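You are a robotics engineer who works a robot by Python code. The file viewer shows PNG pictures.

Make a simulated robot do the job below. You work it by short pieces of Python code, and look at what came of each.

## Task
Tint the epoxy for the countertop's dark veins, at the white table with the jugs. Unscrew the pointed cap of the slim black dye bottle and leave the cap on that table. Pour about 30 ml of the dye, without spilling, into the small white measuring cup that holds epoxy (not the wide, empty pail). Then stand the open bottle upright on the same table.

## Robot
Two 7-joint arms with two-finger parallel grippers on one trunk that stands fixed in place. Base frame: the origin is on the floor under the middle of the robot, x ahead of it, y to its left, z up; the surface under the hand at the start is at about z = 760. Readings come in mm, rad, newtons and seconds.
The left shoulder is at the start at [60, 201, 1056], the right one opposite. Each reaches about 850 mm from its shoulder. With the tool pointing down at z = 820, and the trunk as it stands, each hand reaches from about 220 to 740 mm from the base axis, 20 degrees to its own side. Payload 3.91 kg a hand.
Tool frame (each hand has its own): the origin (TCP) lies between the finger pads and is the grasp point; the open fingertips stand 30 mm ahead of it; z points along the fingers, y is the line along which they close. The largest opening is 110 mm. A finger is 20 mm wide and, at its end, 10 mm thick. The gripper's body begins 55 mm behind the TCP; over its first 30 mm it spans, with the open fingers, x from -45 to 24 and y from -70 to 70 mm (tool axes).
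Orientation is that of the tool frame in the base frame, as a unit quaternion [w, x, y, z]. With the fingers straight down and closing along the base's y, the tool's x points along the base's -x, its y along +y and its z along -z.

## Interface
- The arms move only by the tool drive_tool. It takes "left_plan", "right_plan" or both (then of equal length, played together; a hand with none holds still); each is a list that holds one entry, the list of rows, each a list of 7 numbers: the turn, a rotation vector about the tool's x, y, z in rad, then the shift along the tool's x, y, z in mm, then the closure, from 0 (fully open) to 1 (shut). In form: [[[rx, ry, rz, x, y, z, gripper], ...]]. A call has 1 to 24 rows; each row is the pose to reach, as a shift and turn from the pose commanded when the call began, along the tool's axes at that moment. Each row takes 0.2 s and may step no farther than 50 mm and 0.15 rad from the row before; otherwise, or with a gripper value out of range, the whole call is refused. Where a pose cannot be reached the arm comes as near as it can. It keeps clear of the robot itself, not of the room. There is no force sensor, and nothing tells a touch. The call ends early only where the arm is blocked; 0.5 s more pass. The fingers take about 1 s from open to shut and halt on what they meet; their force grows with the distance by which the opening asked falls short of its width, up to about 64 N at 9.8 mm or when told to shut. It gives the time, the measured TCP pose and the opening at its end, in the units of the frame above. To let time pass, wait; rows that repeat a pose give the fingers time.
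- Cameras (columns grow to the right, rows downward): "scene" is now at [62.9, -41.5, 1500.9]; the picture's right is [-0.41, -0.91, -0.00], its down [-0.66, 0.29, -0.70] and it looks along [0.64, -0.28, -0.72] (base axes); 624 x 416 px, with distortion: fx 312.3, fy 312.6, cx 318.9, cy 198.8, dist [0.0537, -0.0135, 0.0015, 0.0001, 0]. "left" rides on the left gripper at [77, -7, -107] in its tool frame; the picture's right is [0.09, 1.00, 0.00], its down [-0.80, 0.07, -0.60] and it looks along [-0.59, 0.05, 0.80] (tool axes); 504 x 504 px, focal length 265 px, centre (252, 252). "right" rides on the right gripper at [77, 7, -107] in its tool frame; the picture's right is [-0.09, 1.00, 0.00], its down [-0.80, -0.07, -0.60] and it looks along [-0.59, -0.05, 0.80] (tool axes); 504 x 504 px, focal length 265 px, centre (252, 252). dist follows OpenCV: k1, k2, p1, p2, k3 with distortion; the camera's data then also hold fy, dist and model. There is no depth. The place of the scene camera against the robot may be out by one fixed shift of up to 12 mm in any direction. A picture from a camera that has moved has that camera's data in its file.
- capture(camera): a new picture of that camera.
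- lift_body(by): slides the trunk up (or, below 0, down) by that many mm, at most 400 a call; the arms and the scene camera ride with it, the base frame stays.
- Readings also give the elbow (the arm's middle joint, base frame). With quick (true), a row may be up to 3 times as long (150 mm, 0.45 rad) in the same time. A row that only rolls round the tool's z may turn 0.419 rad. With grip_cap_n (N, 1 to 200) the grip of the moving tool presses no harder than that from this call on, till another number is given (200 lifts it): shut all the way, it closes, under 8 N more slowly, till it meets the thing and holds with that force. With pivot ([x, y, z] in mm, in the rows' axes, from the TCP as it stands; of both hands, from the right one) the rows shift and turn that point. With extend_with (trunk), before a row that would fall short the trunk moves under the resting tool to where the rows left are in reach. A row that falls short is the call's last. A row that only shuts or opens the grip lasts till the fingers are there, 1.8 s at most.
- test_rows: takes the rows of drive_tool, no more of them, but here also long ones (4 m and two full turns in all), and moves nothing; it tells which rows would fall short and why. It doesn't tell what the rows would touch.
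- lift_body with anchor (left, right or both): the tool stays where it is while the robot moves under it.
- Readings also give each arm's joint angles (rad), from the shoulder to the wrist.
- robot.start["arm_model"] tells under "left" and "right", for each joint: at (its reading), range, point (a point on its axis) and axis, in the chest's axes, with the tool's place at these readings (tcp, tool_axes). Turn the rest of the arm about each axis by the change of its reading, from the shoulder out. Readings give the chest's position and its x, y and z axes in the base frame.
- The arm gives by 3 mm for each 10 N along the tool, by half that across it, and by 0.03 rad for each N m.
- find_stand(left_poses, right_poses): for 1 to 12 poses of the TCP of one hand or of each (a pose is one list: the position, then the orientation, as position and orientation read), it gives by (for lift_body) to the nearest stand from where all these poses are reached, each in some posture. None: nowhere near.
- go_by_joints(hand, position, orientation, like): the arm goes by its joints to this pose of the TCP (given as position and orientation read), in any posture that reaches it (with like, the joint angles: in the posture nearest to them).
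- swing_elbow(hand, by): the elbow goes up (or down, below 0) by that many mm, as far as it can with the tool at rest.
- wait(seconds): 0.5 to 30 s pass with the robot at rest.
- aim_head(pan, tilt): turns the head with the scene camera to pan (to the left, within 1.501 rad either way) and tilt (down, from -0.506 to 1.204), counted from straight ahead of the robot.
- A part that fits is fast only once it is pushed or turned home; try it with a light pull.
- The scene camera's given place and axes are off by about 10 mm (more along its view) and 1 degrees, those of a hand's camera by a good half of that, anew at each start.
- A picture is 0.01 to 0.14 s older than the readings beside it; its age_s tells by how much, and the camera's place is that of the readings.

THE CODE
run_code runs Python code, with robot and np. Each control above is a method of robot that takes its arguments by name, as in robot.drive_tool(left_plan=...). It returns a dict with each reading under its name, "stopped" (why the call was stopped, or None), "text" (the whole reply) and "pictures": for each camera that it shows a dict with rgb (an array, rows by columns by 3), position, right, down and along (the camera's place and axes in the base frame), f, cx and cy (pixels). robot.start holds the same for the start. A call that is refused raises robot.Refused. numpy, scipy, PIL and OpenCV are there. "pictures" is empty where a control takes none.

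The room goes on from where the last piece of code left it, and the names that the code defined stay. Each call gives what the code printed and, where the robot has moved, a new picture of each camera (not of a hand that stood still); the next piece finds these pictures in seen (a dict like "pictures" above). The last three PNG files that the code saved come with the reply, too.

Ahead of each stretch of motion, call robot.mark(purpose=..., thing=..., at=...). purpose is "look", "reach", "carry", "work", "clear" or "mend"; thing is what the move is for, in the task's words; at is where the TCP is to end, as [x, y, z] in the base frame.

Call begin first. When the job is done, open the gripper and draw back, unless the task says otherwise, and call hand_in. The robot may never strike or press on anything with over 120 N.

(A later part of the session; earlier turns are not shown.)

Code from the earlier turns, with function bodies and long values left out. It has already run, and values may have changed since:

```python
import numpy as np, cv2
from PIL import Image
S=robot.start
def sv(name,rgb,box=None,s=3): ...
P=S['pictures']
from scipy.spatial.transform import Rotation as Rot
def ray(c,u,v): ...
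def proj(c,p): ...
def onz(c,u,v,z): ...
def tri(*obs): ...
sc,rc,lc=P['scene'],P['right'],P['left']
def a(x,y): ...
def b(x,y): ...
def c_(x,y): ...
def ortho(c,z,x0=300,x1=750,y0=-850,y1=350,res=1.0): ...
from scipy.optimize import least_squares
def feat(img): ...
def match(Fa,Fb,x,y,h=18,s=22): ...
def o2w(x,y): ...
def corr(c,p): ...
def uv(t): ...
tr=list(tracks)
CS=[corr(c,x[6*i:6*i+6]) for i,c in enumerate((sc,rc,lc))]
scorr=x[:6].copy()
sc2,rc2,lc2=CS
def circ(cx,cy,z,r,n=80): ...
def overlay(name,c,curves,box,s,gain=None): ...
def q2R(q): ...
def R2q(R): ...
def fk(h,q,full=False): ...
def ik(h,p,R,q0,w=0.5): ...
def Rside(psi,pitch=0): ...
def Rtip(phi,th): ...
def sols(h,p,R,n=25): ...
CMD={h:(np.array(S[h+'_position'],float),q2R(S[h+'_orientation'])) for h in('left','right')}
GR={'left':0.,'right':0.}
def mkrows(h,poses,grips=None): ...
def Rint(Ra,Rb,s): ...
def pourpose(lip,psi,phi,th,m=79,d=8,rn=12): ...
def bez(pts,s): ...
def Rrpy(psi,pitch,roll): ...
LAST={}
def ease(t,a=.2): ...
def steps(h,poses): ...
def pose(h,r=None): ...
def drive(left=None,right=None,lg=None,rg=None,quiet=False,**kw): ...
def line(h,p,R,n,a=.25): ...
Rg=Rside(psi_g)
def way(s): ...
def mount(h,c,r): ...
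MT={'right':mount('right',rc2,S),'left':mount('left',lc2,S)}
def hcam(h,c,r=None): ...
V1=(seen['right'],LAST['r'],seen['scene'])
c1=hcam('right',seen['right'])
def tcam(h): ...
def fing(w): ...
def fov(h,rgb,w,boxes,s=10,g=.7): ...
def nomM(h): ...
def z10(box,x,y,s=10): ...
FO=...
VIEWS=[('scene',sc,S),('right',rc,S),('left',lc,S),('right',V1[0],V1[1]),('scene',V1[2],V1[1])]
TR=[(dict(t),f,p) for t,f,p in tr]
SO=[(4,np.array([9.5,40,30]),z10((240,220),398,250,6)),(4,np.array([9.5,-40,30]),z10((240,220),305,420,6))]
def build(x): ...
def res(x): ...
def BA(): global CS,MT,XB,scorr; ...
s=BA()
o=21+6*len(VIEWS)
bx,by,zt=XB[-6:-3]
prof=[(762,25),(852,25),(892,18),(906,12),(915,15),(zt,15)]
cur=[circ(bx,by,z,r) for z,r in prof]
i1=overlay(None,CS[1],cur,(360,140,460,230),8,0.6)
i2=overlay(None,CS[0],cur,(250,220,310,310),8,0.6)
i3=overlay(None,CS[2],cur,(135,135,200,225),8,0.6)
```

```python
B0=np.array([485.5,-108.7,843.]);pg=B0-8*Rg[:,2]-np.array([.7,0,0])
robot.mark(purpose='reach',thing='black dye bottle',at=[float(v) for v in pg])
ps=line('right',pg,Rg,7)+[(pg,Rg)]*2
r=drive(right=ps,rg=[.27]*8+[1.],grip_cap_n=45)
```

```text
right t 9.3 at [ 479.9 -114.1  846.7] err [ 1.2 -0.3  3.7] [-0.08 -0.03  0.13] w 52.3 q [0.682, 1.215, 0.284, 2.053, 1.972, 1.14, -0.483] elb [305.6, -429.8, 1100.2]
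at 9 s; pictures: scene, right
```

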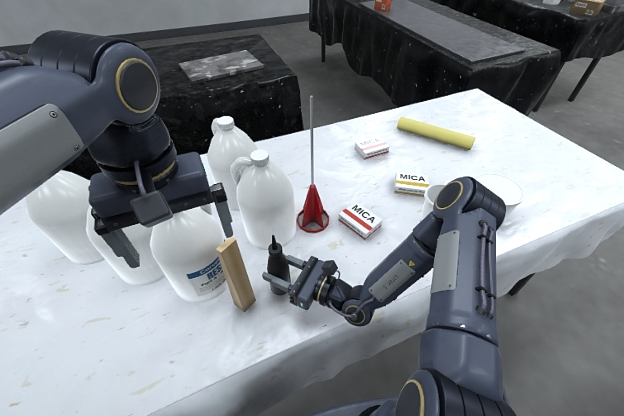

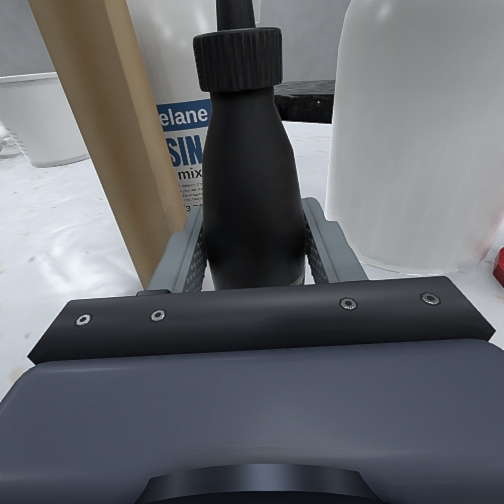

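```python
V2=(seen['right'],LAST['r'],seen['scene'])
pr,Rr=pose('right');print(Rr.T@(np.array([485.5,-108.7,928.8])-pr), LAST['r']['chest position'])
def tcirc(x,r,y=0,z=7,n=80):
    t=np.linspace(0,2*np.pi,n);return np.stack([np.full(n,x),y+r*np.cos(t),z+r*np.sin(t)],1)
c=tcam('right');c['rgb']=V2[0]['rgb']
overlay('a.png',c,[tcirc(82.3,15.2,0,7.7),tcirc(66.5,15.2,0,7.7),tcirc(59,12.2,0,7.7),tcirc(44,18.5,0,7.7),tcirc(4,26.5,0,7.7)]+fing(52.3),(160,0,350,290),5,.55)
def Rdown(yaw): return Rot.from_rotvec([0,0,np.radians(yaw)]).as_matrix()@np.diag([-1.,1,-1])
ql=np.array(S['left_joint angles'])
for yaw in (0,-90,-170,-180):
    q,e=ik('left',np.array([465,-185,966.]),Rdown(yaw),ql+np.r_[np.zeros(6),np.radians(yaw)]);print(yaw,q.round(2),e,fk('left',q,True)[2][3].round())
for y0 in (-190,-205,-215,-225):
    seq=[(np.array([420,-70,1130.]),Rdown(y0/2)),(np.array([465,-185,1060.]),Rdown(y0)),(np.array([465,-185,966.]),Rdown(y0))]+[(np.array([465,-185,966.]),Rdown(y0+k)) for k in (80,160,240,280,300,320)]
    print(y0,robot.test_rows(left_plan=[mkrows('left',seq)])['text'])
```

```text
[82.104 -0.411  7.722] [2.1, -0.4, 1055.9]
0 [-0.83  1.14 -0.09  0.99 -0.17  1.26  0.85] 0.0014269687456375984 [ 269.   38. 1265.]
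-90 [-0.83  1.14 -0.09  0.99 -0.17  1.26 -0.72] 0.0014271947773057089 [ 269.   38. 1265.]
-170 [-0.83  1.14 -0.09  0.99 -0.17  1.26 -2.12] 0.0014276370114466213 [ 269.   38. 1265.]
-180 [-0.83  1.14 -0.09  0.99 -0.17  1.26 -2.29] 0.0014276638339101432 [ 269.   38. 1265.]
-190 left hand would fall short: row 2, 3, 4 (row 2: joint 7 at its end (1 is at the shoulder); short by 7.0 mm and 0.244 rad; another posture of the arm reaches the last pose; with extend_with the robot looks for a place from which the rows are in reach)
-205 every row is in reach
-215 every row is in reach
-225 every row is in reach
at 9 s; pictures: scene, a.png
```

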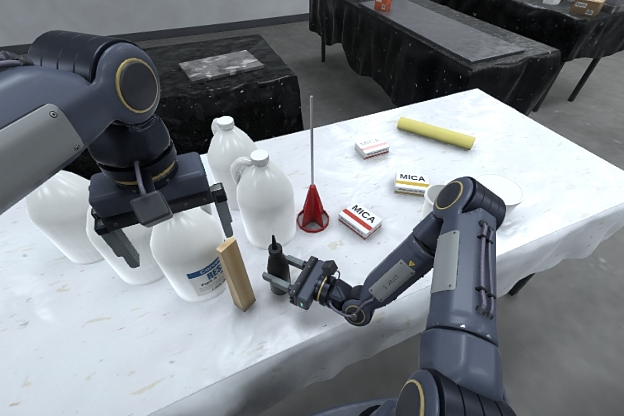

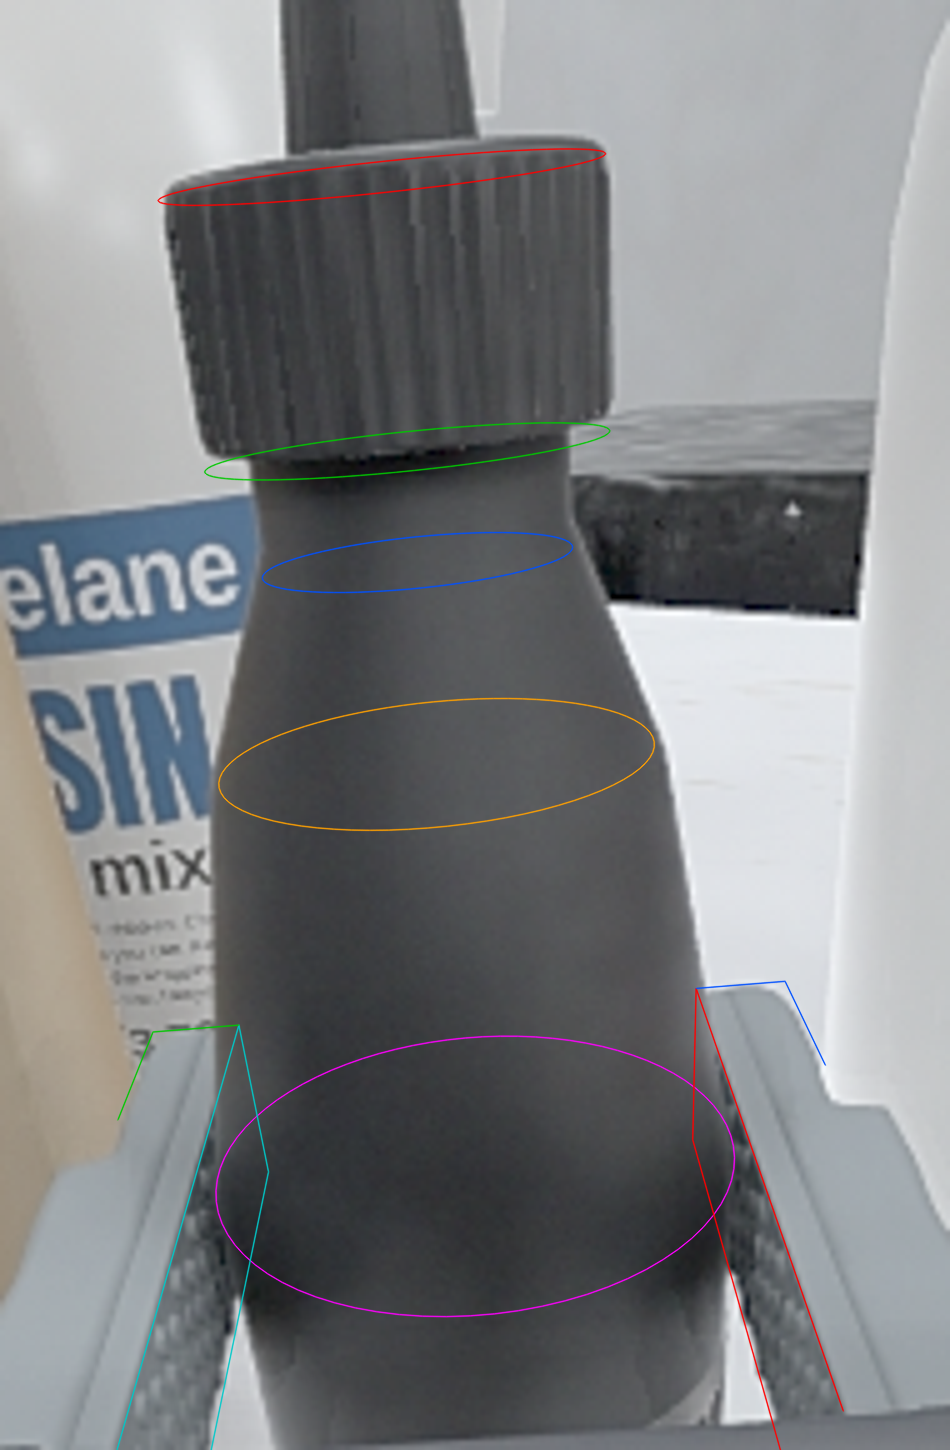

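```python
def mkrows(h,poses,grips=None):
    p0,R0=CMD[h];rows=[];prev=np.zeros(3)
    for i,(p,R) in enumerate(poses):
        g=GR[h] if grips is None else (grips if np.isscalar(grips) else grips[i])
        v=Rot.from_matrix(R0.T@R).as_rotvec();n=np.linalg.norm(v)
        if n>1e-9: v=min([v+k*2*np.pi*v/n for k in(-1,0,1)],key=lambda w:np.linalg.norm(w-prev))
        prev=v
        rows.append([float(w) for w in np.r_[v,R0.T@(np.array(p)-p0),g]])
    return rows
for y0 in (-180,-190,-200,-210):
    seq=[(np.array([420,-70,1130.]),Rdown(y0/2)),(np.array([465,-185,1060.]),Rdown(y0)),(np.array([465,-185,966.]),Rdown(y0))]+[(np.array([465,-185,966.]),Rdown(y0+k)) for k in (80,160,240,280,300,320,340)]
    print(y0,robot.test_rows(left_plan=[mkrows('left',seq)])['text'])
```

```text
-180 every row is in reach
-190 every row is in reach
-200 every row is in reach
-210 every row is in reach
at 9 s; pictures: scene
```

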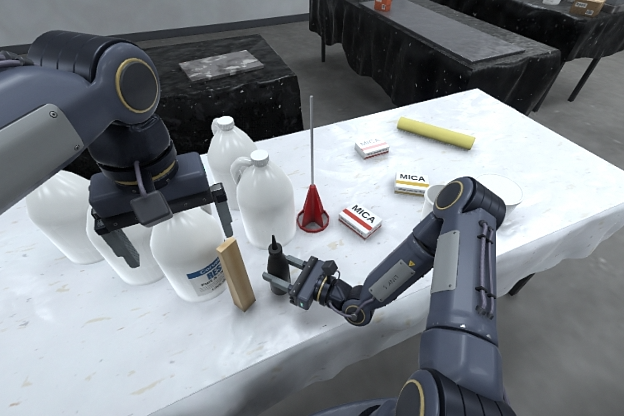

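```python
CAPT=np.array([83.2,0.1,7.7])
U=np.array([465.,-185.])
pu=np.array([U[0],U[1],862.])-7.7*Rg[:,2]
pR0=CMD['right'][0];n=24
pr_=[(bez([pR0,pR0+[-3,-6,20],pu],ease(min(1,i/12),.3)),Rg) for i in range(1,n+1)]
pL0,RL0=CMD['left'];y0=-192
pl_=[(bez([pL0,[450,-165,1175],[U[0],U[1],1038]],ease(t,.25)),Rdown(y0*ease(t,.05))) for t in np.arange(1,n+1)/n]
print(steps('left',pl_),steps('right',pr_))
gl=list(np.linspace(0,.5,n))
t=robot.test_rows(left_plan=[mkrows('left',pl_,gl)],right_plan=[mkrows('right',pr_)]);print(t['text'])
if 'short' not in t['text']:
    robot.mark(purpose='reach',thing='pointed cap of the dye bottle (right hand holds the bottle up to it)',at=[465,-185,965])
    r=drive(left=pl_,right=pr_,lg=gl)
```

```text
(np.float64(20.004295937323704), 0.14697509490478608) (np.float64(13.272932890797817), 0.0)
every row is in reach
left t 15.3 at [ 464.9 -185.6 1037.8] err [-0.1 -0.6 -0.2] [0.25 0.2  0.07] w 54.9 q [-0.632, 1.114, 0.466, 0.878, -0.627, 1.531, -2.311] elb [304.6, 85.8, 1258.0]
right t 15.3 at [ 459.3 -189.7  862.9] err [0.2 0.2 0.9] [-0.17 -0.24  0.13] w 52.7 q [0.822, 1.051, 0.204, 2.082, 1.756, 1.173, -0.297] elb [259.2, -460.7, 1144.0]
at 15 s; pictures: scene, right, left
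```

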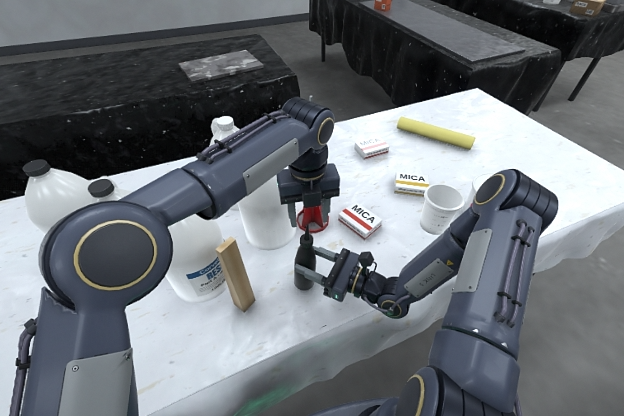

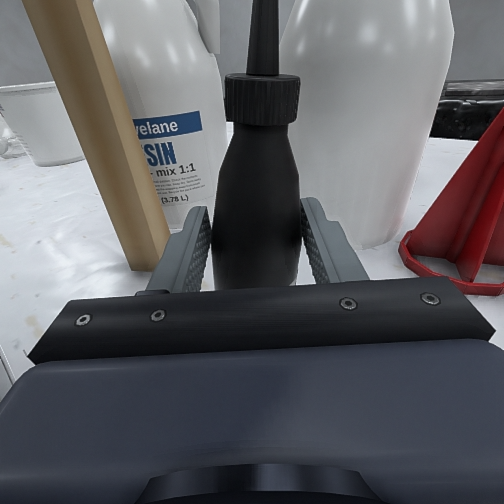

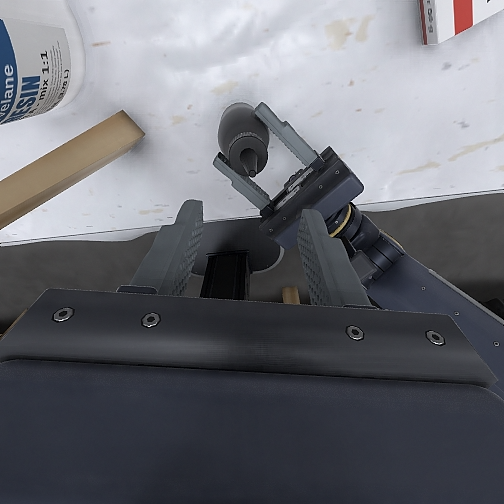

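```python
V3=(seen['right'],LAST['r'],seen['scene'],seen['left'])
cR=hcam('right',seen['right']);cL=hcam('left',seen['left']);cS=corr(seen['scene'],scorr)
pr,Rr=pose('right')
PROF=[(0,25.5),(92,26.5),(133,18.5),(148,12.2),(154.5,15.2),(170,15.2),(215,2.5)]
def bcurves(base,ax,prof=PROF):
    ax=ax/np.linalg.norm(ax);u=np.cross(ax,[.3,1,0]);u/=np.linalg.norm(u);v=np.cross(ax,u);t=np.linspace(0,2*np.pi,80)[:,None]
    return [base+ax*h+r*(np.cos(t)*u+np.sin(t)*v) for h,r in prof]
cur=bcurves(pr+Rr@(CAPT-[170,0,0]),Rr[:,0])
overlay('a.png',cR,cur,(160,0,360,300),4,.55)
overlay('b.png',cL,cur,(195,85,345,235),7,.7)
overlay('c.png',cS,cur,(270,195,380,315),8,.7)
```

```text
at 15 s; pictures: a.png, b.png, c.png
```

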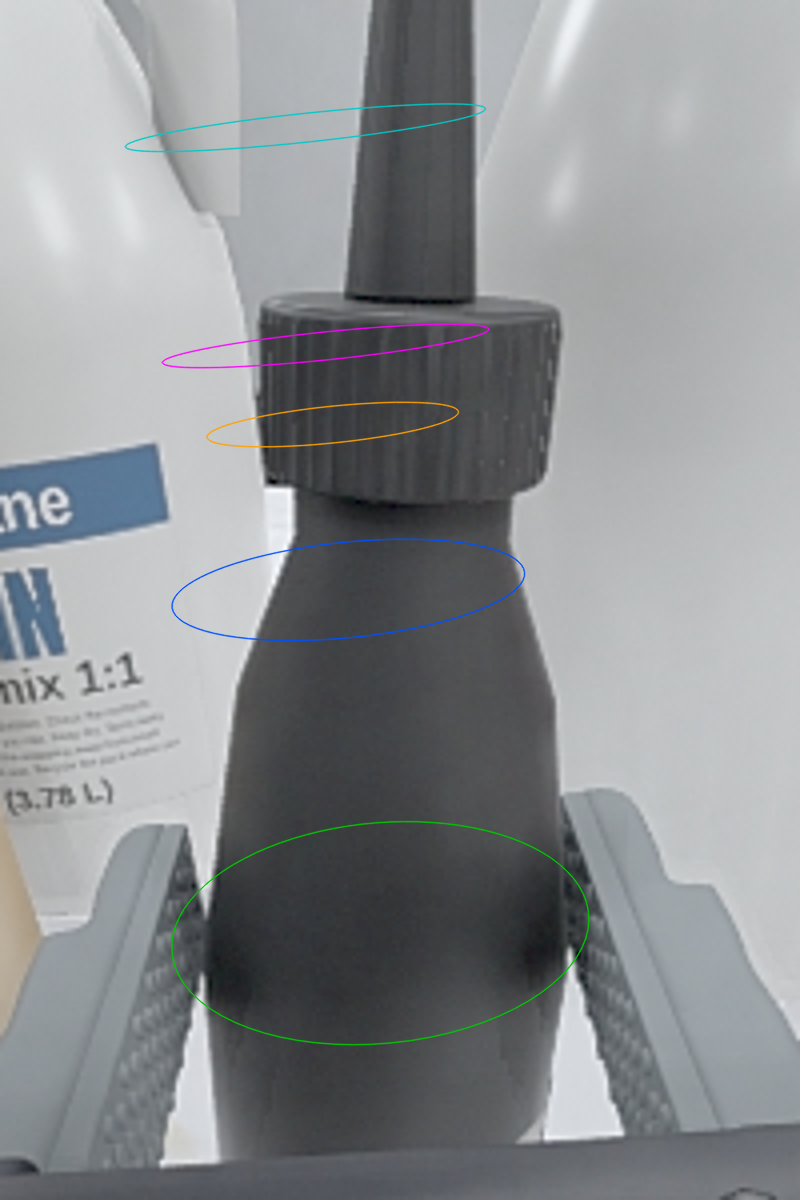

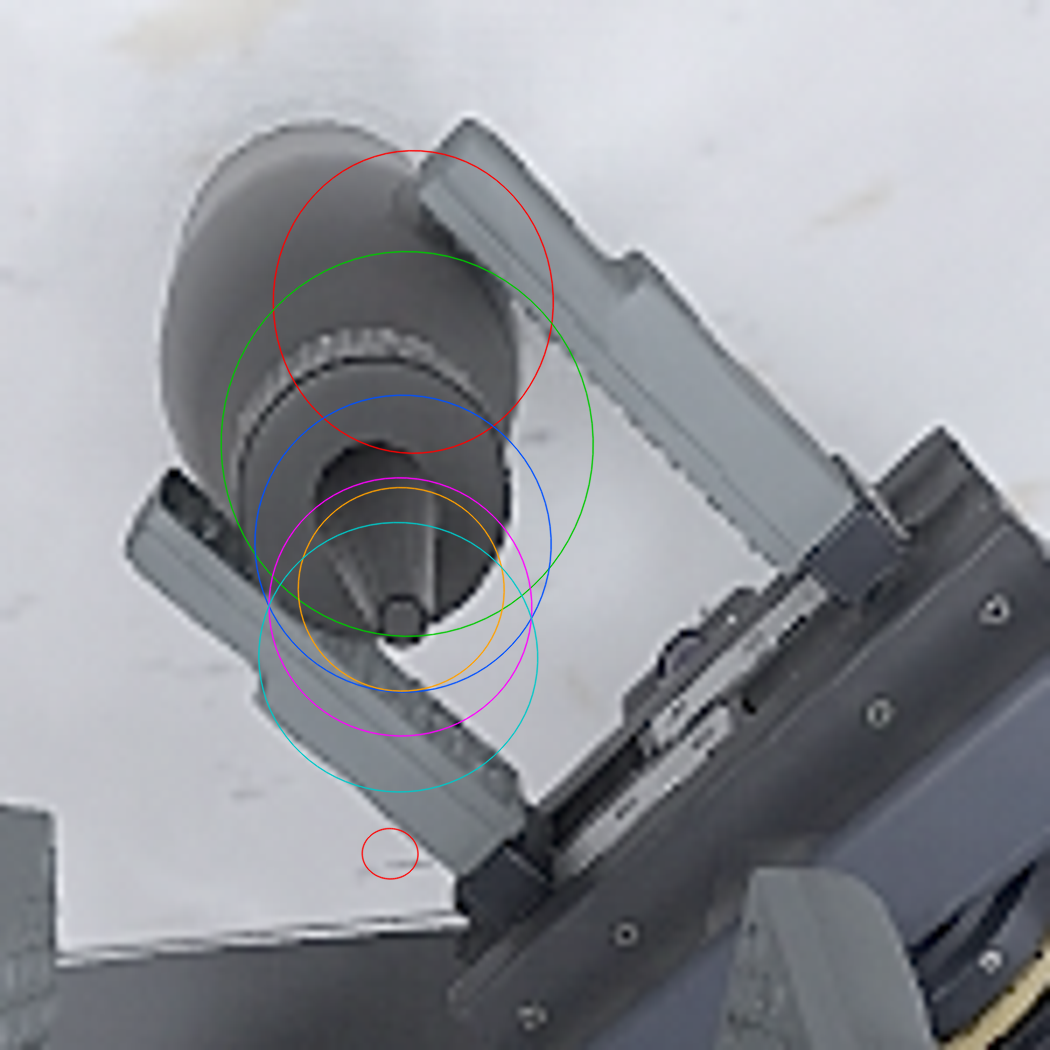

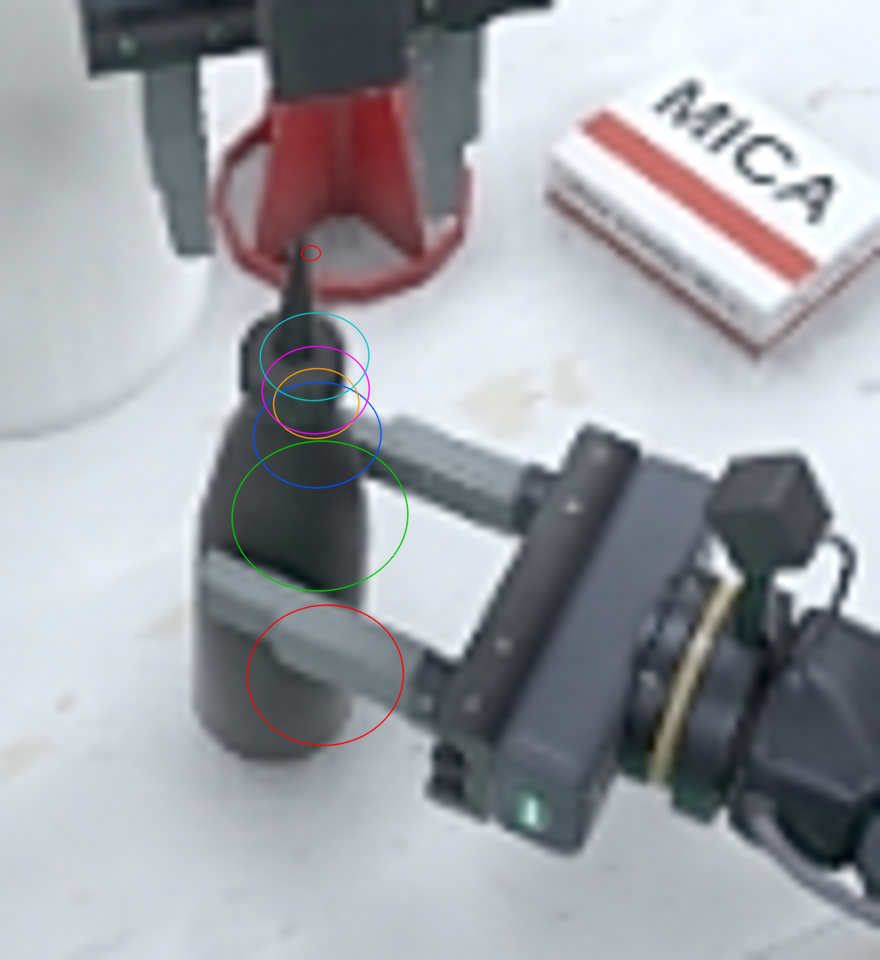

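```python
print(V2[1]['text']);print(V3[1]['text'])
tipL=z10((195,85),401,619,7);tipS=z10((270,195),299,240,8)
capR=z10((160,0),411,303,4);capL=z10((195,85),372,498,7);capS=z10((270,195),292,358,8)
ct,e=tri((cR,*capR),(cL,*capL),(cS,*capS));print('cap top',ct,e,Rr.T@(ct-pr))
tp,e=tri((cL,*tipL),(cS,*tipS));print('tip',tp,e)
def silh(c,rows,c0,c1,thr=None):
    g=np.asarray(c['rgb']).astype(float).mean(2);out=[]
    for v in rows:
        l=g[v,c0:c1];dark=l<75
        idx=np.where(dark)[0]
        if len(idx)<5: continue
        runs=np.split(idx,np.where(np.diff(idx)>3)[0]+1);run=max(runs,key=len);i0,i1=run[0],run[-1]
        def sub(i,d):
            if not(3<i<len(l)-4): return None
            lo=l[i-2*d];hi=l[i+3*d]
            if hi-lo<50: return None
            m=(lo+hi)/2
            for k in range(-2,3):
                a_,b_=l[i+k*d],l[i+(k+1)*d]
                if a_<=m<b_: return c0+i+d*(k+(m-a_)/(b_-a_))
        for i,d in((i0,-1),(i1,1)):
            u=sub(i,d)
            if u is not None: out.append((u,v))
    return np.array(out)
# profile from the first close view, where the bottle stood upright
pts=silh(CS[3],range(2,275,3),205,310)
ax0=np.array([485.7,-108.9]);pf=[]
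for u,v in pts:
    o,d=ray(CS[3],u,v);t=((ax0-o[:2])@d[:2])/(d[:2]@d[:2]);p=o+t*d;w=p[:2]-ax0;pf.append((p[2]-759,np.sign(d[0]*w[1]-d[1]*w[0])*np.linalg.norm(w)))
pf=np.array(pf)
for z0 in range(0,200,6):
    m=(pf[:,0]>=z0)&(pf[:,0]<z0+6)
    if m.any(): print(z0+3,pf[m&(pf[:,1]>0),1].round(1),pf[m&(pf[:,1]<0),1].round(1))
```

```text
clock: 9.3
left_position: [376.4, 35.4, 1183.7]
left_orientation: [0.0, 0.0, 1.0, 0.001]
left_width: 110.2
left_joint angles: [-0.812, 0.328, -0.136, 1.449, -0.227, 1.592, 0.7]
left_elbow: [135.0, 237.5, 1385.0]
right_position: [479.9, -114.1, 846.7]
right_orientation: [-0.242, 0.664, 0.243, 0.664]
right_width: 52.3
right_joint angles: [0.682, 1.215, 0.284, 2.053, 1.972, 1.14, -0.483]
right_elbow: [305.6, -429.8, 1100.2]
right joints allow a turn about the tool's z of: [5.061, -3.142]
trunk travel left (down, up): [-500.0, 90.0]
chest position: [2.1, -0.4, 1055.9]
chest axes: [[1.0, 0.0, -0.0018], [0.0, 1.0, 0.0006], [0.0018, -0.0006, 1.0]]
head pan, tilt: [-0.417, 0.798]
clock: 15.3
left_position: [464.9, -185.6, 1037.8]
left_orientation: [-0.002, 0.995, -0.104, -0.002]
left_width: 54.9
left_joint angles: [-0.632, 1.114, 0.466, 0.878, -0.627, 1.531, -2.311]
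left_elbow: [304.6, 85.8, 1258.0]
right_position: [459.3, -189.7, 862.9]
right_orientation: [-0.241, 0.663, 0.244, 0.665]
right_width: 52.7
right_joint angles: [0.822, 1.051, 0.204, 2.082, 1.756, 1.173, -0.297]
right_elbow: [259.2, -460.7, 1144.0]
left joints allow a turn about the tool's z of: [0.698, -5.76]
right joints allow a turn about the tool's z of: [3.316, -2.793]
trunk travel left (down, up): [-500.0, 90.0]
chest position: [3.0, -2.4, 1055.9]
chest axes: [[1.0, 0.0, -0.0022], [0.0, 1.0, 0.0015], [0.0022, -0.0015, 1.0]]
head pan, tilt: [-0.417, 0.798]
cap top [ 478.3 -183.3  931.8] [1.3, 0.2, 1.4] [68.84   7.693 18.735]
tip [ 480.9 -187.3  977.3] [0.0, 0.0]
3 [ 3.3 26.2] []
9 [ 3.3 26.2  3.2 26.4] []
15 [ 3.3  3.4 26. ] []
21 [ 3.2 26.1 26.3] []
27 [ 3.4 26.1  3.3 26.3] []
33 [ 3.2 26.1  3.2 26.3] []
39 [ 3.4 26.2  3.5 26.3] []
45 [ 3.2 26.2  3.3 26.2] []
51 [ 3.4 26.3  3.4 26.2] []
57 [26.3  3.1 26.3] [-12.4]
63 [26.3 26.1] [-22.5 -18.7]
69 [26.3 26.2] [-26.3 -26.6 -25.5]
75 [26.3 26.1] [-26.3 -26.3]
81 [26.2 26.3 26.1] [-26.3 -26.3]
87 [26.2 26.3] [-26.3 -26.3 -26.3]
93 [25.2 28.1 26.2] [-25.3 -25.8 -26.1]
99 [24.6 25. ] [-24.5 -24.9]
105 [23.5 23.8 24.2] [-23.3 -23.8 -24.2]
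111 [22.4 22.9 23.3] [-22.4 -22.6 -23.1]
117 [21.4 22.7 23. ] [-21.2 -21.7 -21.8]
123 [20.3 20.7 21. ] [-20.2 -20.5 -21. ]
129 [19.3 19.7 19.9] [-19.2 -19.6 -19.8]
135 [16.4 17.2 17.9 18.5] [-18.3]
141 [20.2] []
147 [] [-12.]
153 [15.4 14.8 12.1 12. ] [-15.3 -12.1 -12.1 -12. ]
159 [15.3 15.4 15.3 15.3] [-15.4 -15.5 -15.5 -15.4]
165 [15.2 15.3 15.4 15.2] [-15.4 -15.4 -15.4 -15.5]
171 [ 6.1  6.3  6.6 14.8] [ -6.2  -6.5  -6.5 -15.2]
177 [5.5 5.6 5.7 5.8 6. ] [-5.9 -5.8 -6.1 -6.2]
183 [5.  5.  5.2 5.4 5.4] [-5.1 -5.2 -5.3 -5.5 -5.6]
189 [4.4 4.6 4.7 4.8] [-4.6 -4.6 -4.7 -4.9 -5. ]
195 [4.3] []
at 15 s; pictures: none, as the robot has not moved
```

```python
pm=np.array([468.6,-168.4,838.])-8*Rg[:,2]
robot.mark(purpose='mend',thing='black dye bottle (slipped in the grip): let it stand and grip anew',at=[float(v) for v in pm])
pc=CMD['right'][0]
ps=[(pc,Rg)]*6+line('right',pm,Rg,6)
r=drive(right=ps,rg=[.47,.42,.37,.32,.27,.25]+[.25]*6,grip_cap_n=200)
```

```text
right t 19.0 at [ 463.5 -175.1  840.7] err [ 1.  -1.6  2.7] [ 0.06 -0.41 -0.05] w 82.9 q [0.805, 1.147, 0.208, 2.037, 1.778, 1.176, -0.351] elb [275.0, -457.0, 1108.7]
at 19 s; pictures: scene, right
```

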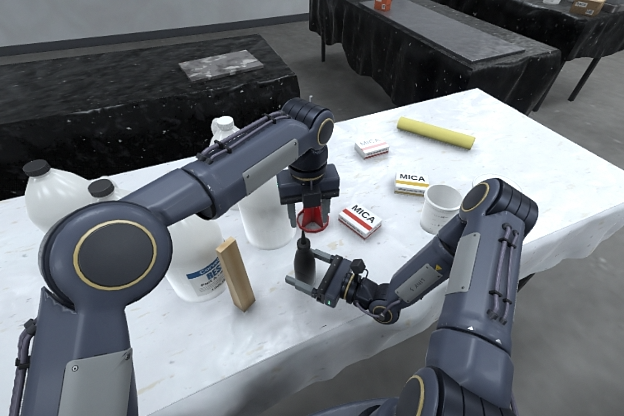

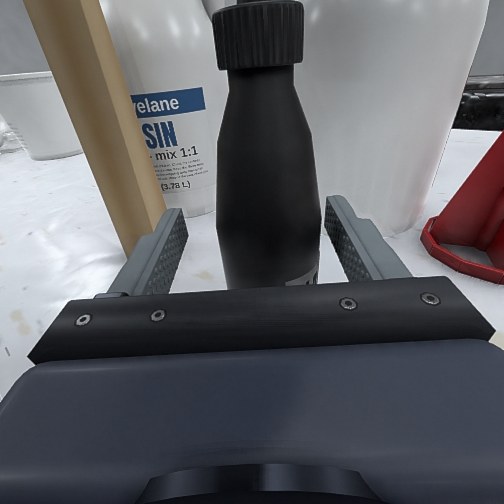

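```python
PH=np.array([0,2,90,132,146,153,153.01,169.5,169.51,215]);PRr=np.array([24.5,26.3,26.3,19.1,12.05,12.05,15.35,15.35,6.6,2.4])
def sres(c,pts,base,ax,PH=PH,PRr=PRr):
    ax=ax/np.linalg.norm(ax);out=[]
    for u,v in pts:
        o,d=ray(c,u,v);t0=(base+ax*90-o)@d;t=np.linspace(t0-80,t0+80,641)[:,None];w=o+t*d-base;h=w@ax
        rr=np.linalg.norm(w-h[:,None]*ax,axis=1);out.append(np.min(rr-np.interp(h,PH,PRr)))
    return np.array(out)
def fitb(obs,x0,wt=1.,wz=1.):
    def f(x): return np.concatenate([sres(c,p,x[:3],np.r_[x[3:5],1]) for c,p in obs]+[wt*(x[3:5]-x0[3:5]),[wz*(x[2]-x0[2])]])
    s=least_squares(f,x0,loss='soft_l1',f_scale=.3,diff_step=None,x_scale=[1,1,1,.01,.01]);return s.x,np.median(np.abs(s.fun))
cR=hcam('right',seen['right']);cL=hcam('left',robot.capture(camera='left')['pictures']['left']);cS=corr(seen['scene'],scorr)
pts=silh(cR,list(range(12,58,4))+list(range(75,270,6)),200,335)
pts=pts[np.abs(pts[:,0]-268)>28]
xb,e=fitb([(cR,pts)],np.array([473,-174,759.,0,0]),wt=20,wz=.3);print(xb,e,len(pts))
pr,Rr=pose('right');print(Rr.T@(xb[:3]-pr))
PROF=[(1,26),(90,26.3),(132,19.1),(146,12.05),(153,15.35),(169.5,15.35),(215,2.4)]
cur=bcurves(xb[:3],np.r_[xb[3:5],1],PROF)
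overlay('a.png',cR,cur,(160,0,360,300),4,.55)
overlay('b.png',cL,cur,(185,75,335,225),7,.7)
overlay('c.png',cS,cur,(270,195,380,315),8,.7)
```

```text
[ 474.692 -175.272  760.008    0.001    0.001] 0.05461410268911315 85
[-80.77    7.016   7.972]
at 19 s; pictures: a.png, b.png, c.png
```

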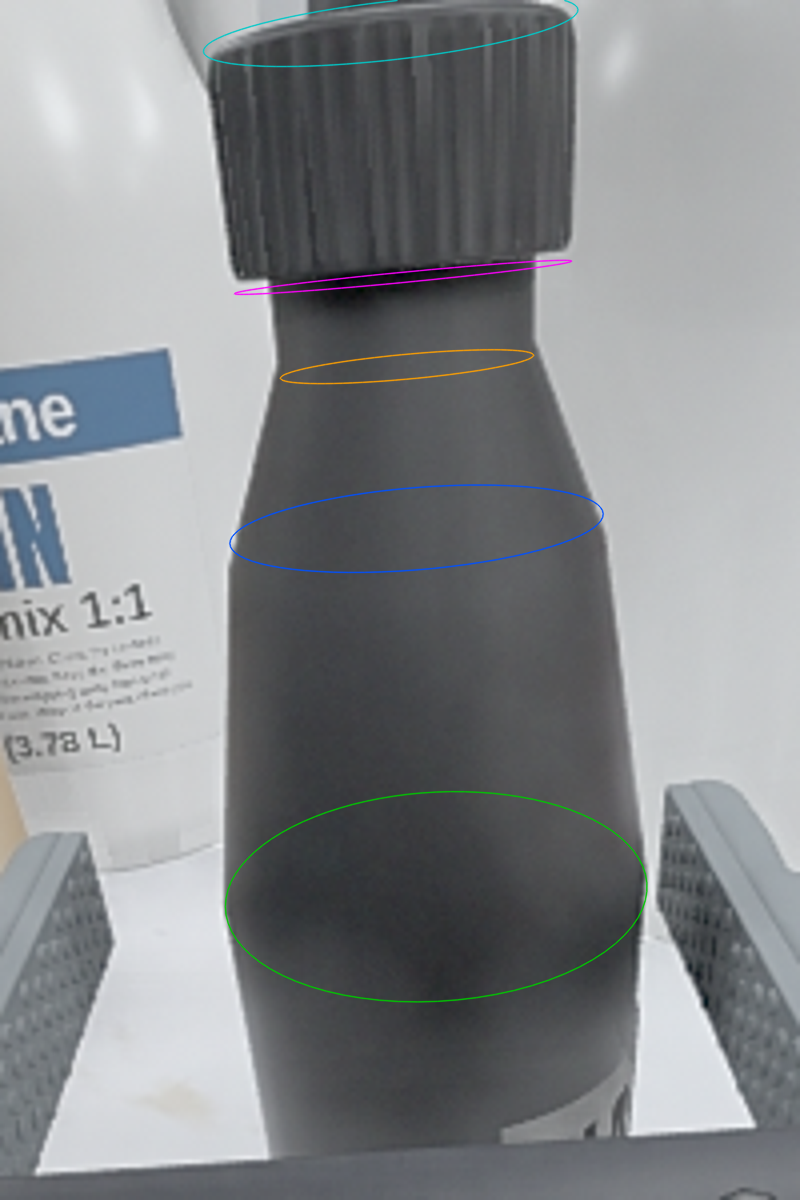

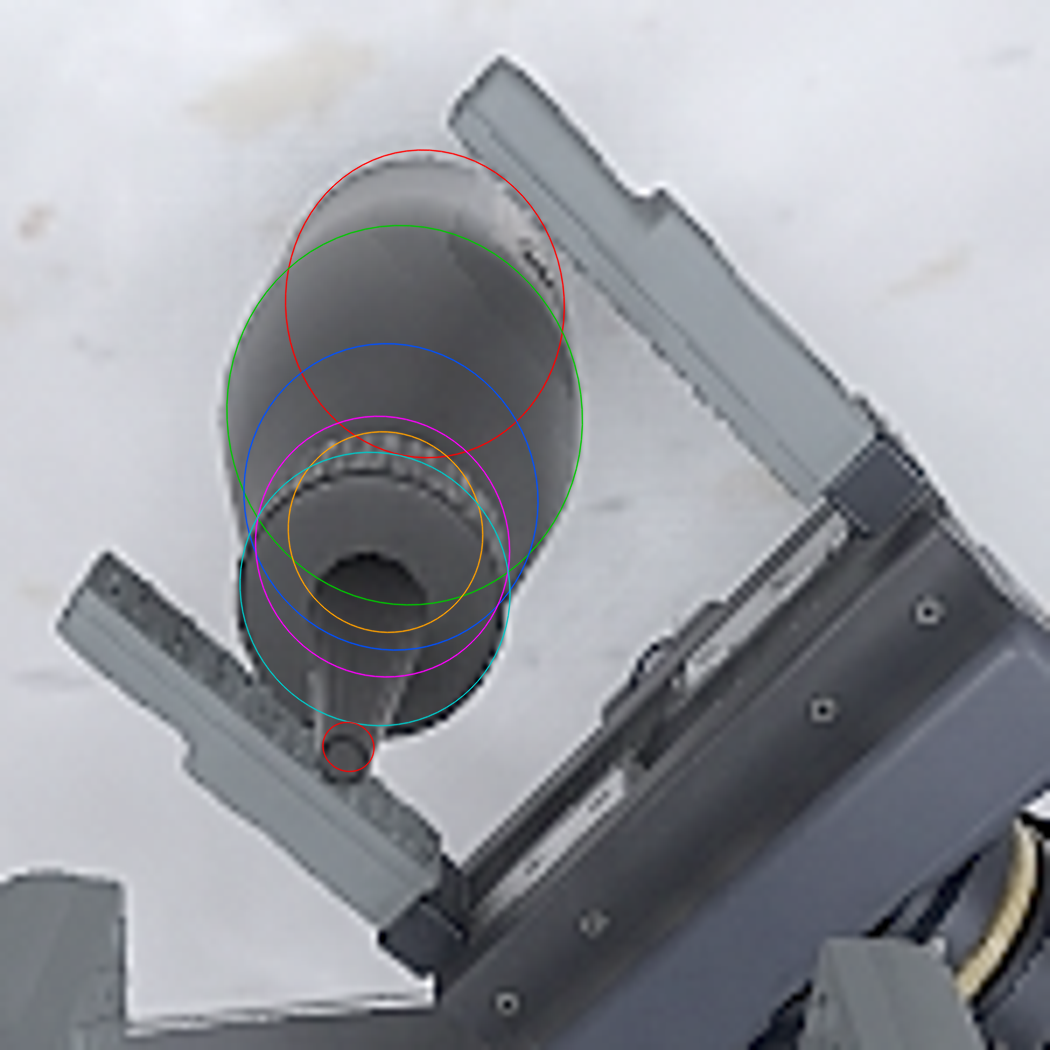

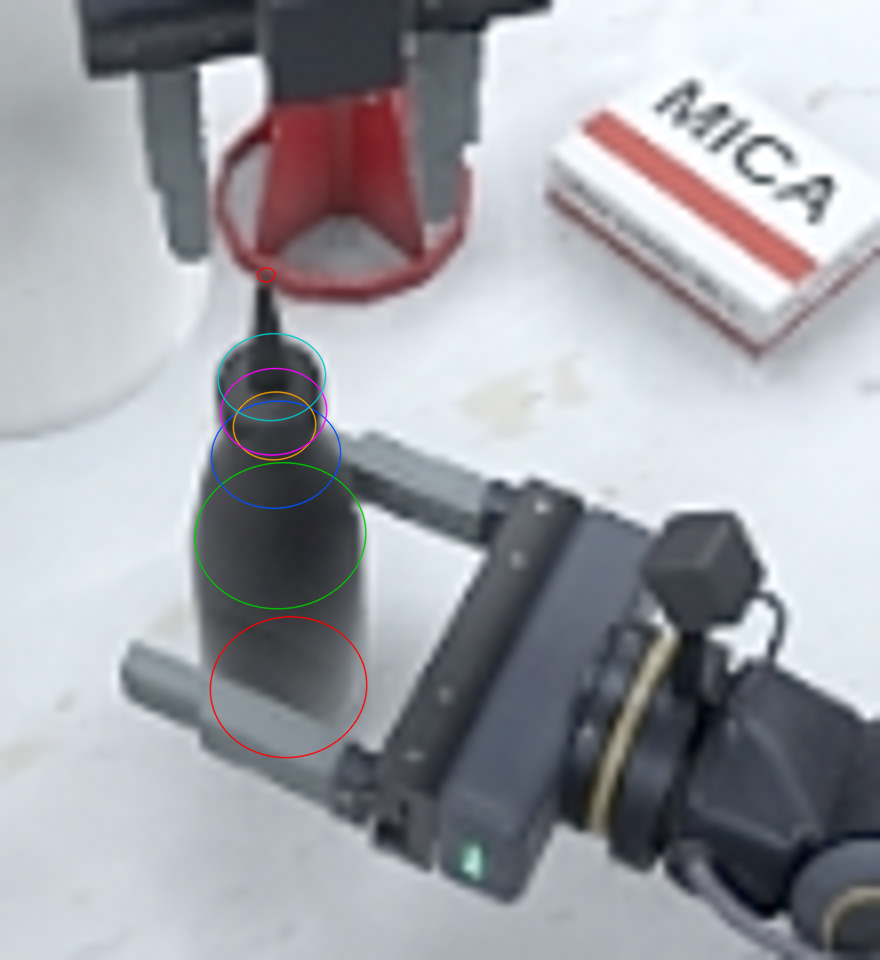

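```python
pg=CMD['right'][0]+6.8*Rg[:,1]+np.array([0,0,.3])
robot.mark(purpose='mend',thing='black dye bottle: grip anew on its straight body',at=[float(v) for v in pg])
ps=line('right',pg,Rg,3)+[(pg,Rg)]*3
r=drive(right=ps,rg=[.28,.32,.36,.36,1,1],grip_cap_n=200)
```

```text
right t 20.8 at [ 468.7 -178.6  841.9] err [1.9 0.2 3.6] [ 0.08 -0.23  0.02] w 53.1 q [0.803, 1.138, 0.206, 2.021, 1.77, 1.169, -0.323] elb [271.2, -456.4, 1113.7]
at 21 s; pictures: scene, right
```

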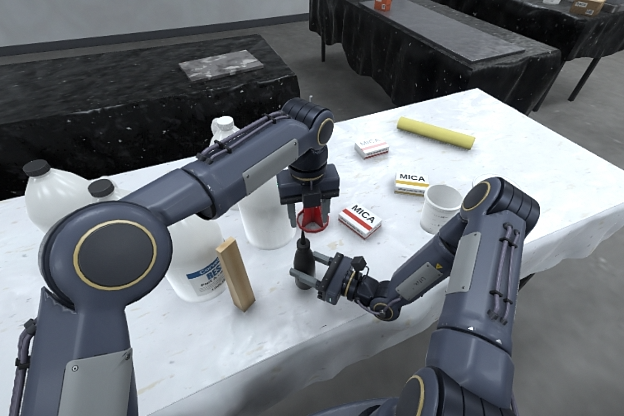

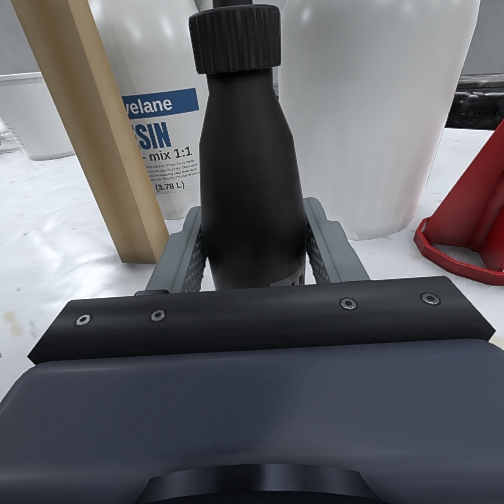

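```python
cp=robot.capture(camera='left');print(cp.get('right_width'))
cR=hcam('right',seen['right']);cL=hcam('left',cp['pictures']['left'])
pts=silh(cR,list(range(20,62,4))+list(range(80,190,5)),175,320);pts=pts[np.abs(pts[:,0]-246)>25]
xb,e=fitb([(cR,pts)],np.array([474,-175,760.,0,0]),wt=20,wz=.3);print(xb,e,len(pts))
pr,Rr=pose('right');print(Rr.T@(xb[:3]-pr),Rr.T@np.r_[xb[3:5],1]);V4=(seen['right'],LAST['r'])
capc=xb[:3]+161*np.r_[xb[3:5],1]
pc=np.array([capc[0]-.7,capc[1]+.4,945.5]);RL=CMD['left'][1];pL0=CMD['left'][0]
robot.mark(purpose='reach',thing='pointed cap of the dye bottle',at=[float(v) for v in pc])
ps=[(bez([pL0,np.r_[pc[:2],1020],np.r_[pc[:2],990],pc],ease(t,.3)),RL) for t in np.arange(1,9)/8]
r=drive(left=ps,lg=list(np.linspace(.5,.56,8)))
```

```text
None
[ 475.205 -173.294  760.748   -0.       0.003] 0.0505030730951308 66
[-81.185   0.002   8.07 ] [ 1.    -0.001  0.006]
left t 23.6 at [ 471.3 -173.5  945.7] err [-3.2 -1.1  0.2] [ 0.11 -0.01 -0.06] w 49.2 q [-0.552, 1.175, 0.428, 1.051, -0.668, 1.306, -2.279] elb [324.3, 92.0, 1230.9]
at 24 s; pictures: scene, left
```

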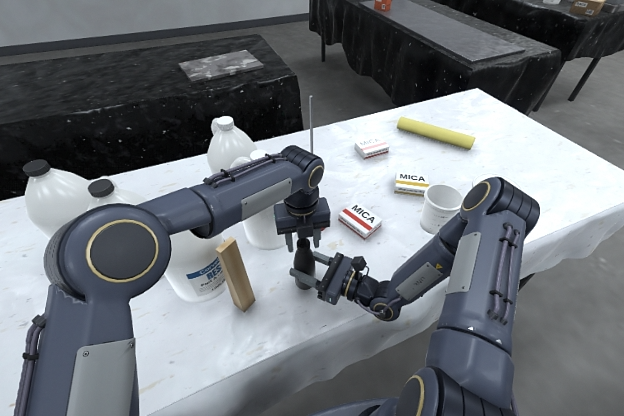

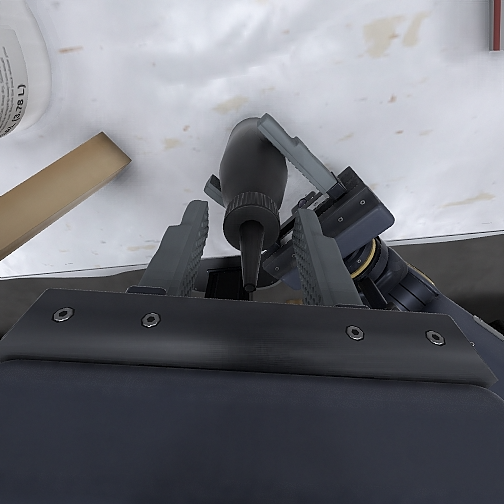

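```python
cL=hcam('left',seen['left']);cR=hcam('right',robot.capture(camera='right')['pictures']['right'])
pl,Rl=pose('left');pr,Rr=pose('right');print(pl,pr,LAST['r']['right_width'])
base=pr+Rr@np.array([-81.2,0,8.1]);ax=Rr@np.array([1,0,.004])
print('cap in left tool',Rl.T@(base+169.5*ax-pl))
cur=bcurves(base,ax,PROF[4:]+[(169.5,6.6)])
fl=[pl+f@Rl.T for f in fing(49.2)]
overlay('a.png',cL,cur+fl,(180,170,330,310),8,.6)
overlay('b.png',cR,cur[:2]+fl,(120,0,370,130),5,.6)
```

```text
[ 471.3 -173.5  945.7] [ 468.7 -178.6  841.9] 53.1
cap in left tool [ 3.546 -1.263 15.472]
at 24 s; pictures: a.png, b.png
```

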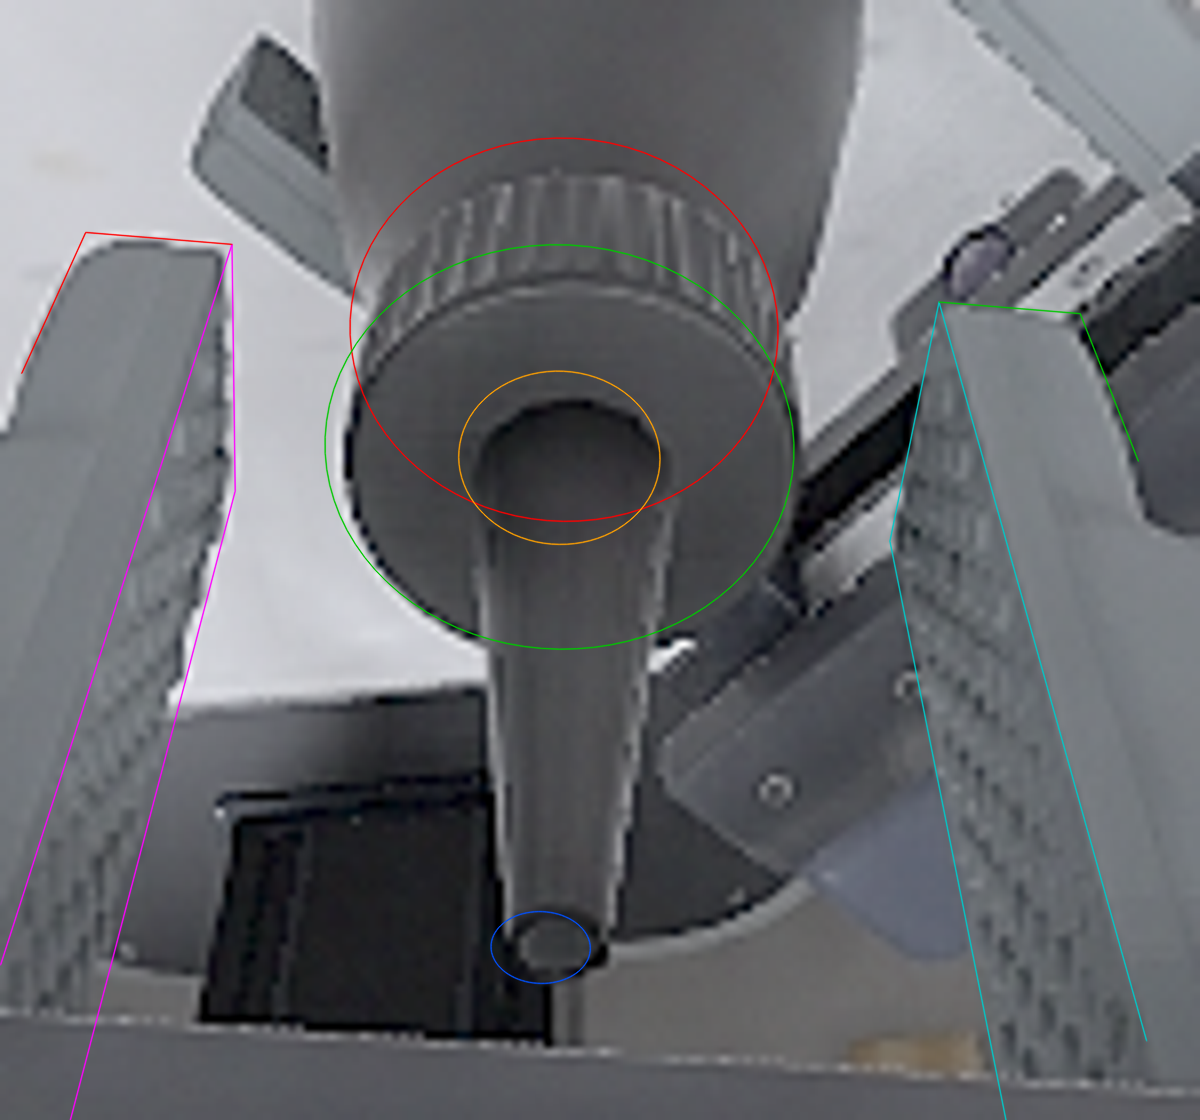

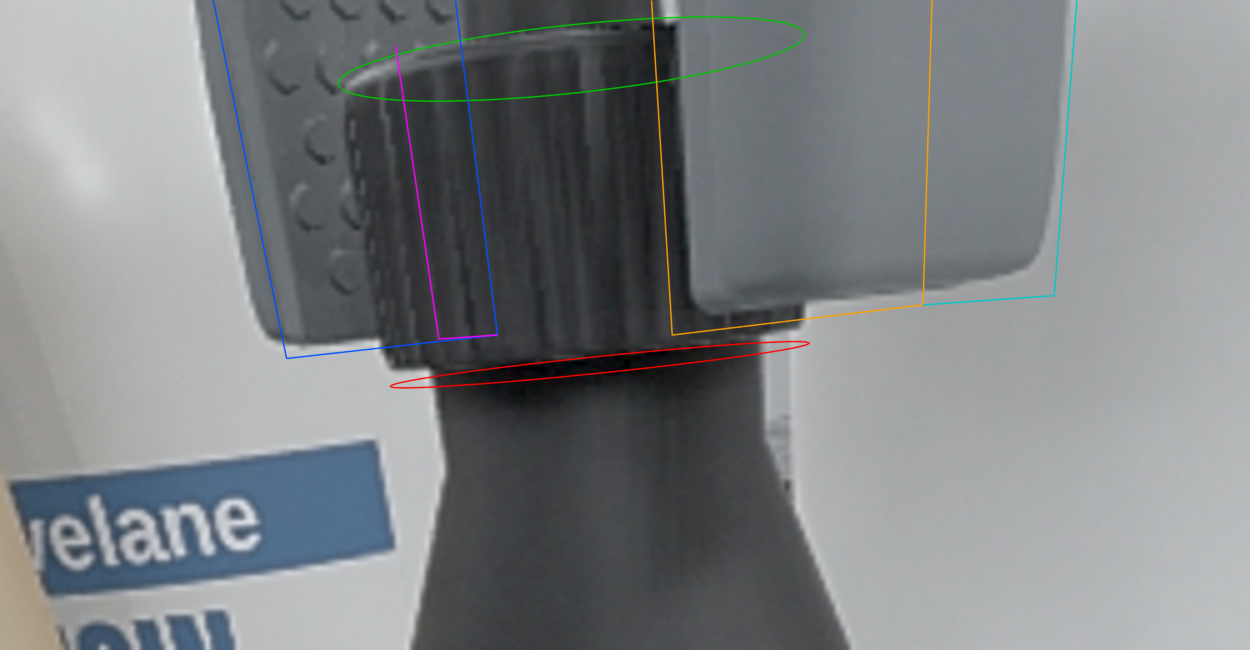

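```python
pc=CMD['left'][0]
robot.mark(purpose='work',thing='unscrew the pointed cap',at=[float(v) for v in pc])
r=drive(left=[(pc,RL)]*2,lg=[1,1],grip_cap_n=200)
yaw=-192
def turn(dy,n,a=.2):
    global yaw
    p=CMD['left'][0];ps=[(p,Rdown(yaw+dy*ease(t,a))) for t in np.arange(1,n+1)/n];yaw+=dy
    return drive(left=ps,lg=1)
r=turn(90,10,.3)
c=robot.capture(camera='right')['pictures']['right'];print(pose('right'),r['right_width'])
Image.fromarray(np.hstack([(255*(V4[0]['rgb'][:300,130:370]/255.)**.6).astype(np.uint8),(255*(c['rgb'][:300,130:370]/255.)**.6).astype(np.uint8)])).resize((1440,900),Image.BICUBIC).save('a.png')
```

```text
left t 24.5 at [ 471.3 -173.6  946. ] err [-3.2 -1.2  0.5] [ 0.25  0.2  -0.17] w 29.8 q [-0.553, 1.176, 0.428, 1.045, -0.667, 1.311, -2.281] elb [324.3, 92.0, 1230.9]
left t 27.0 at [ 472.7 -173.8  947.3] err [-1.8 -1.4  1.8] [-0.72  0.16  0.55] w 29.8 q [-0.682, 1.133, 0.138, 1.056, -0.393, 1.225, -0.831] elb [300.9, 68.2, 1255.0]
(array([ 466.8, -178.2,  840. ]), array([[-0.004,  0.644,  0.765],
       [ 0.006, -0.765,  0.644],
       [ 1.   ,  0.007, -0.001]])) 53.1
at 27 s; pictures: scene, right, left, a.png
```

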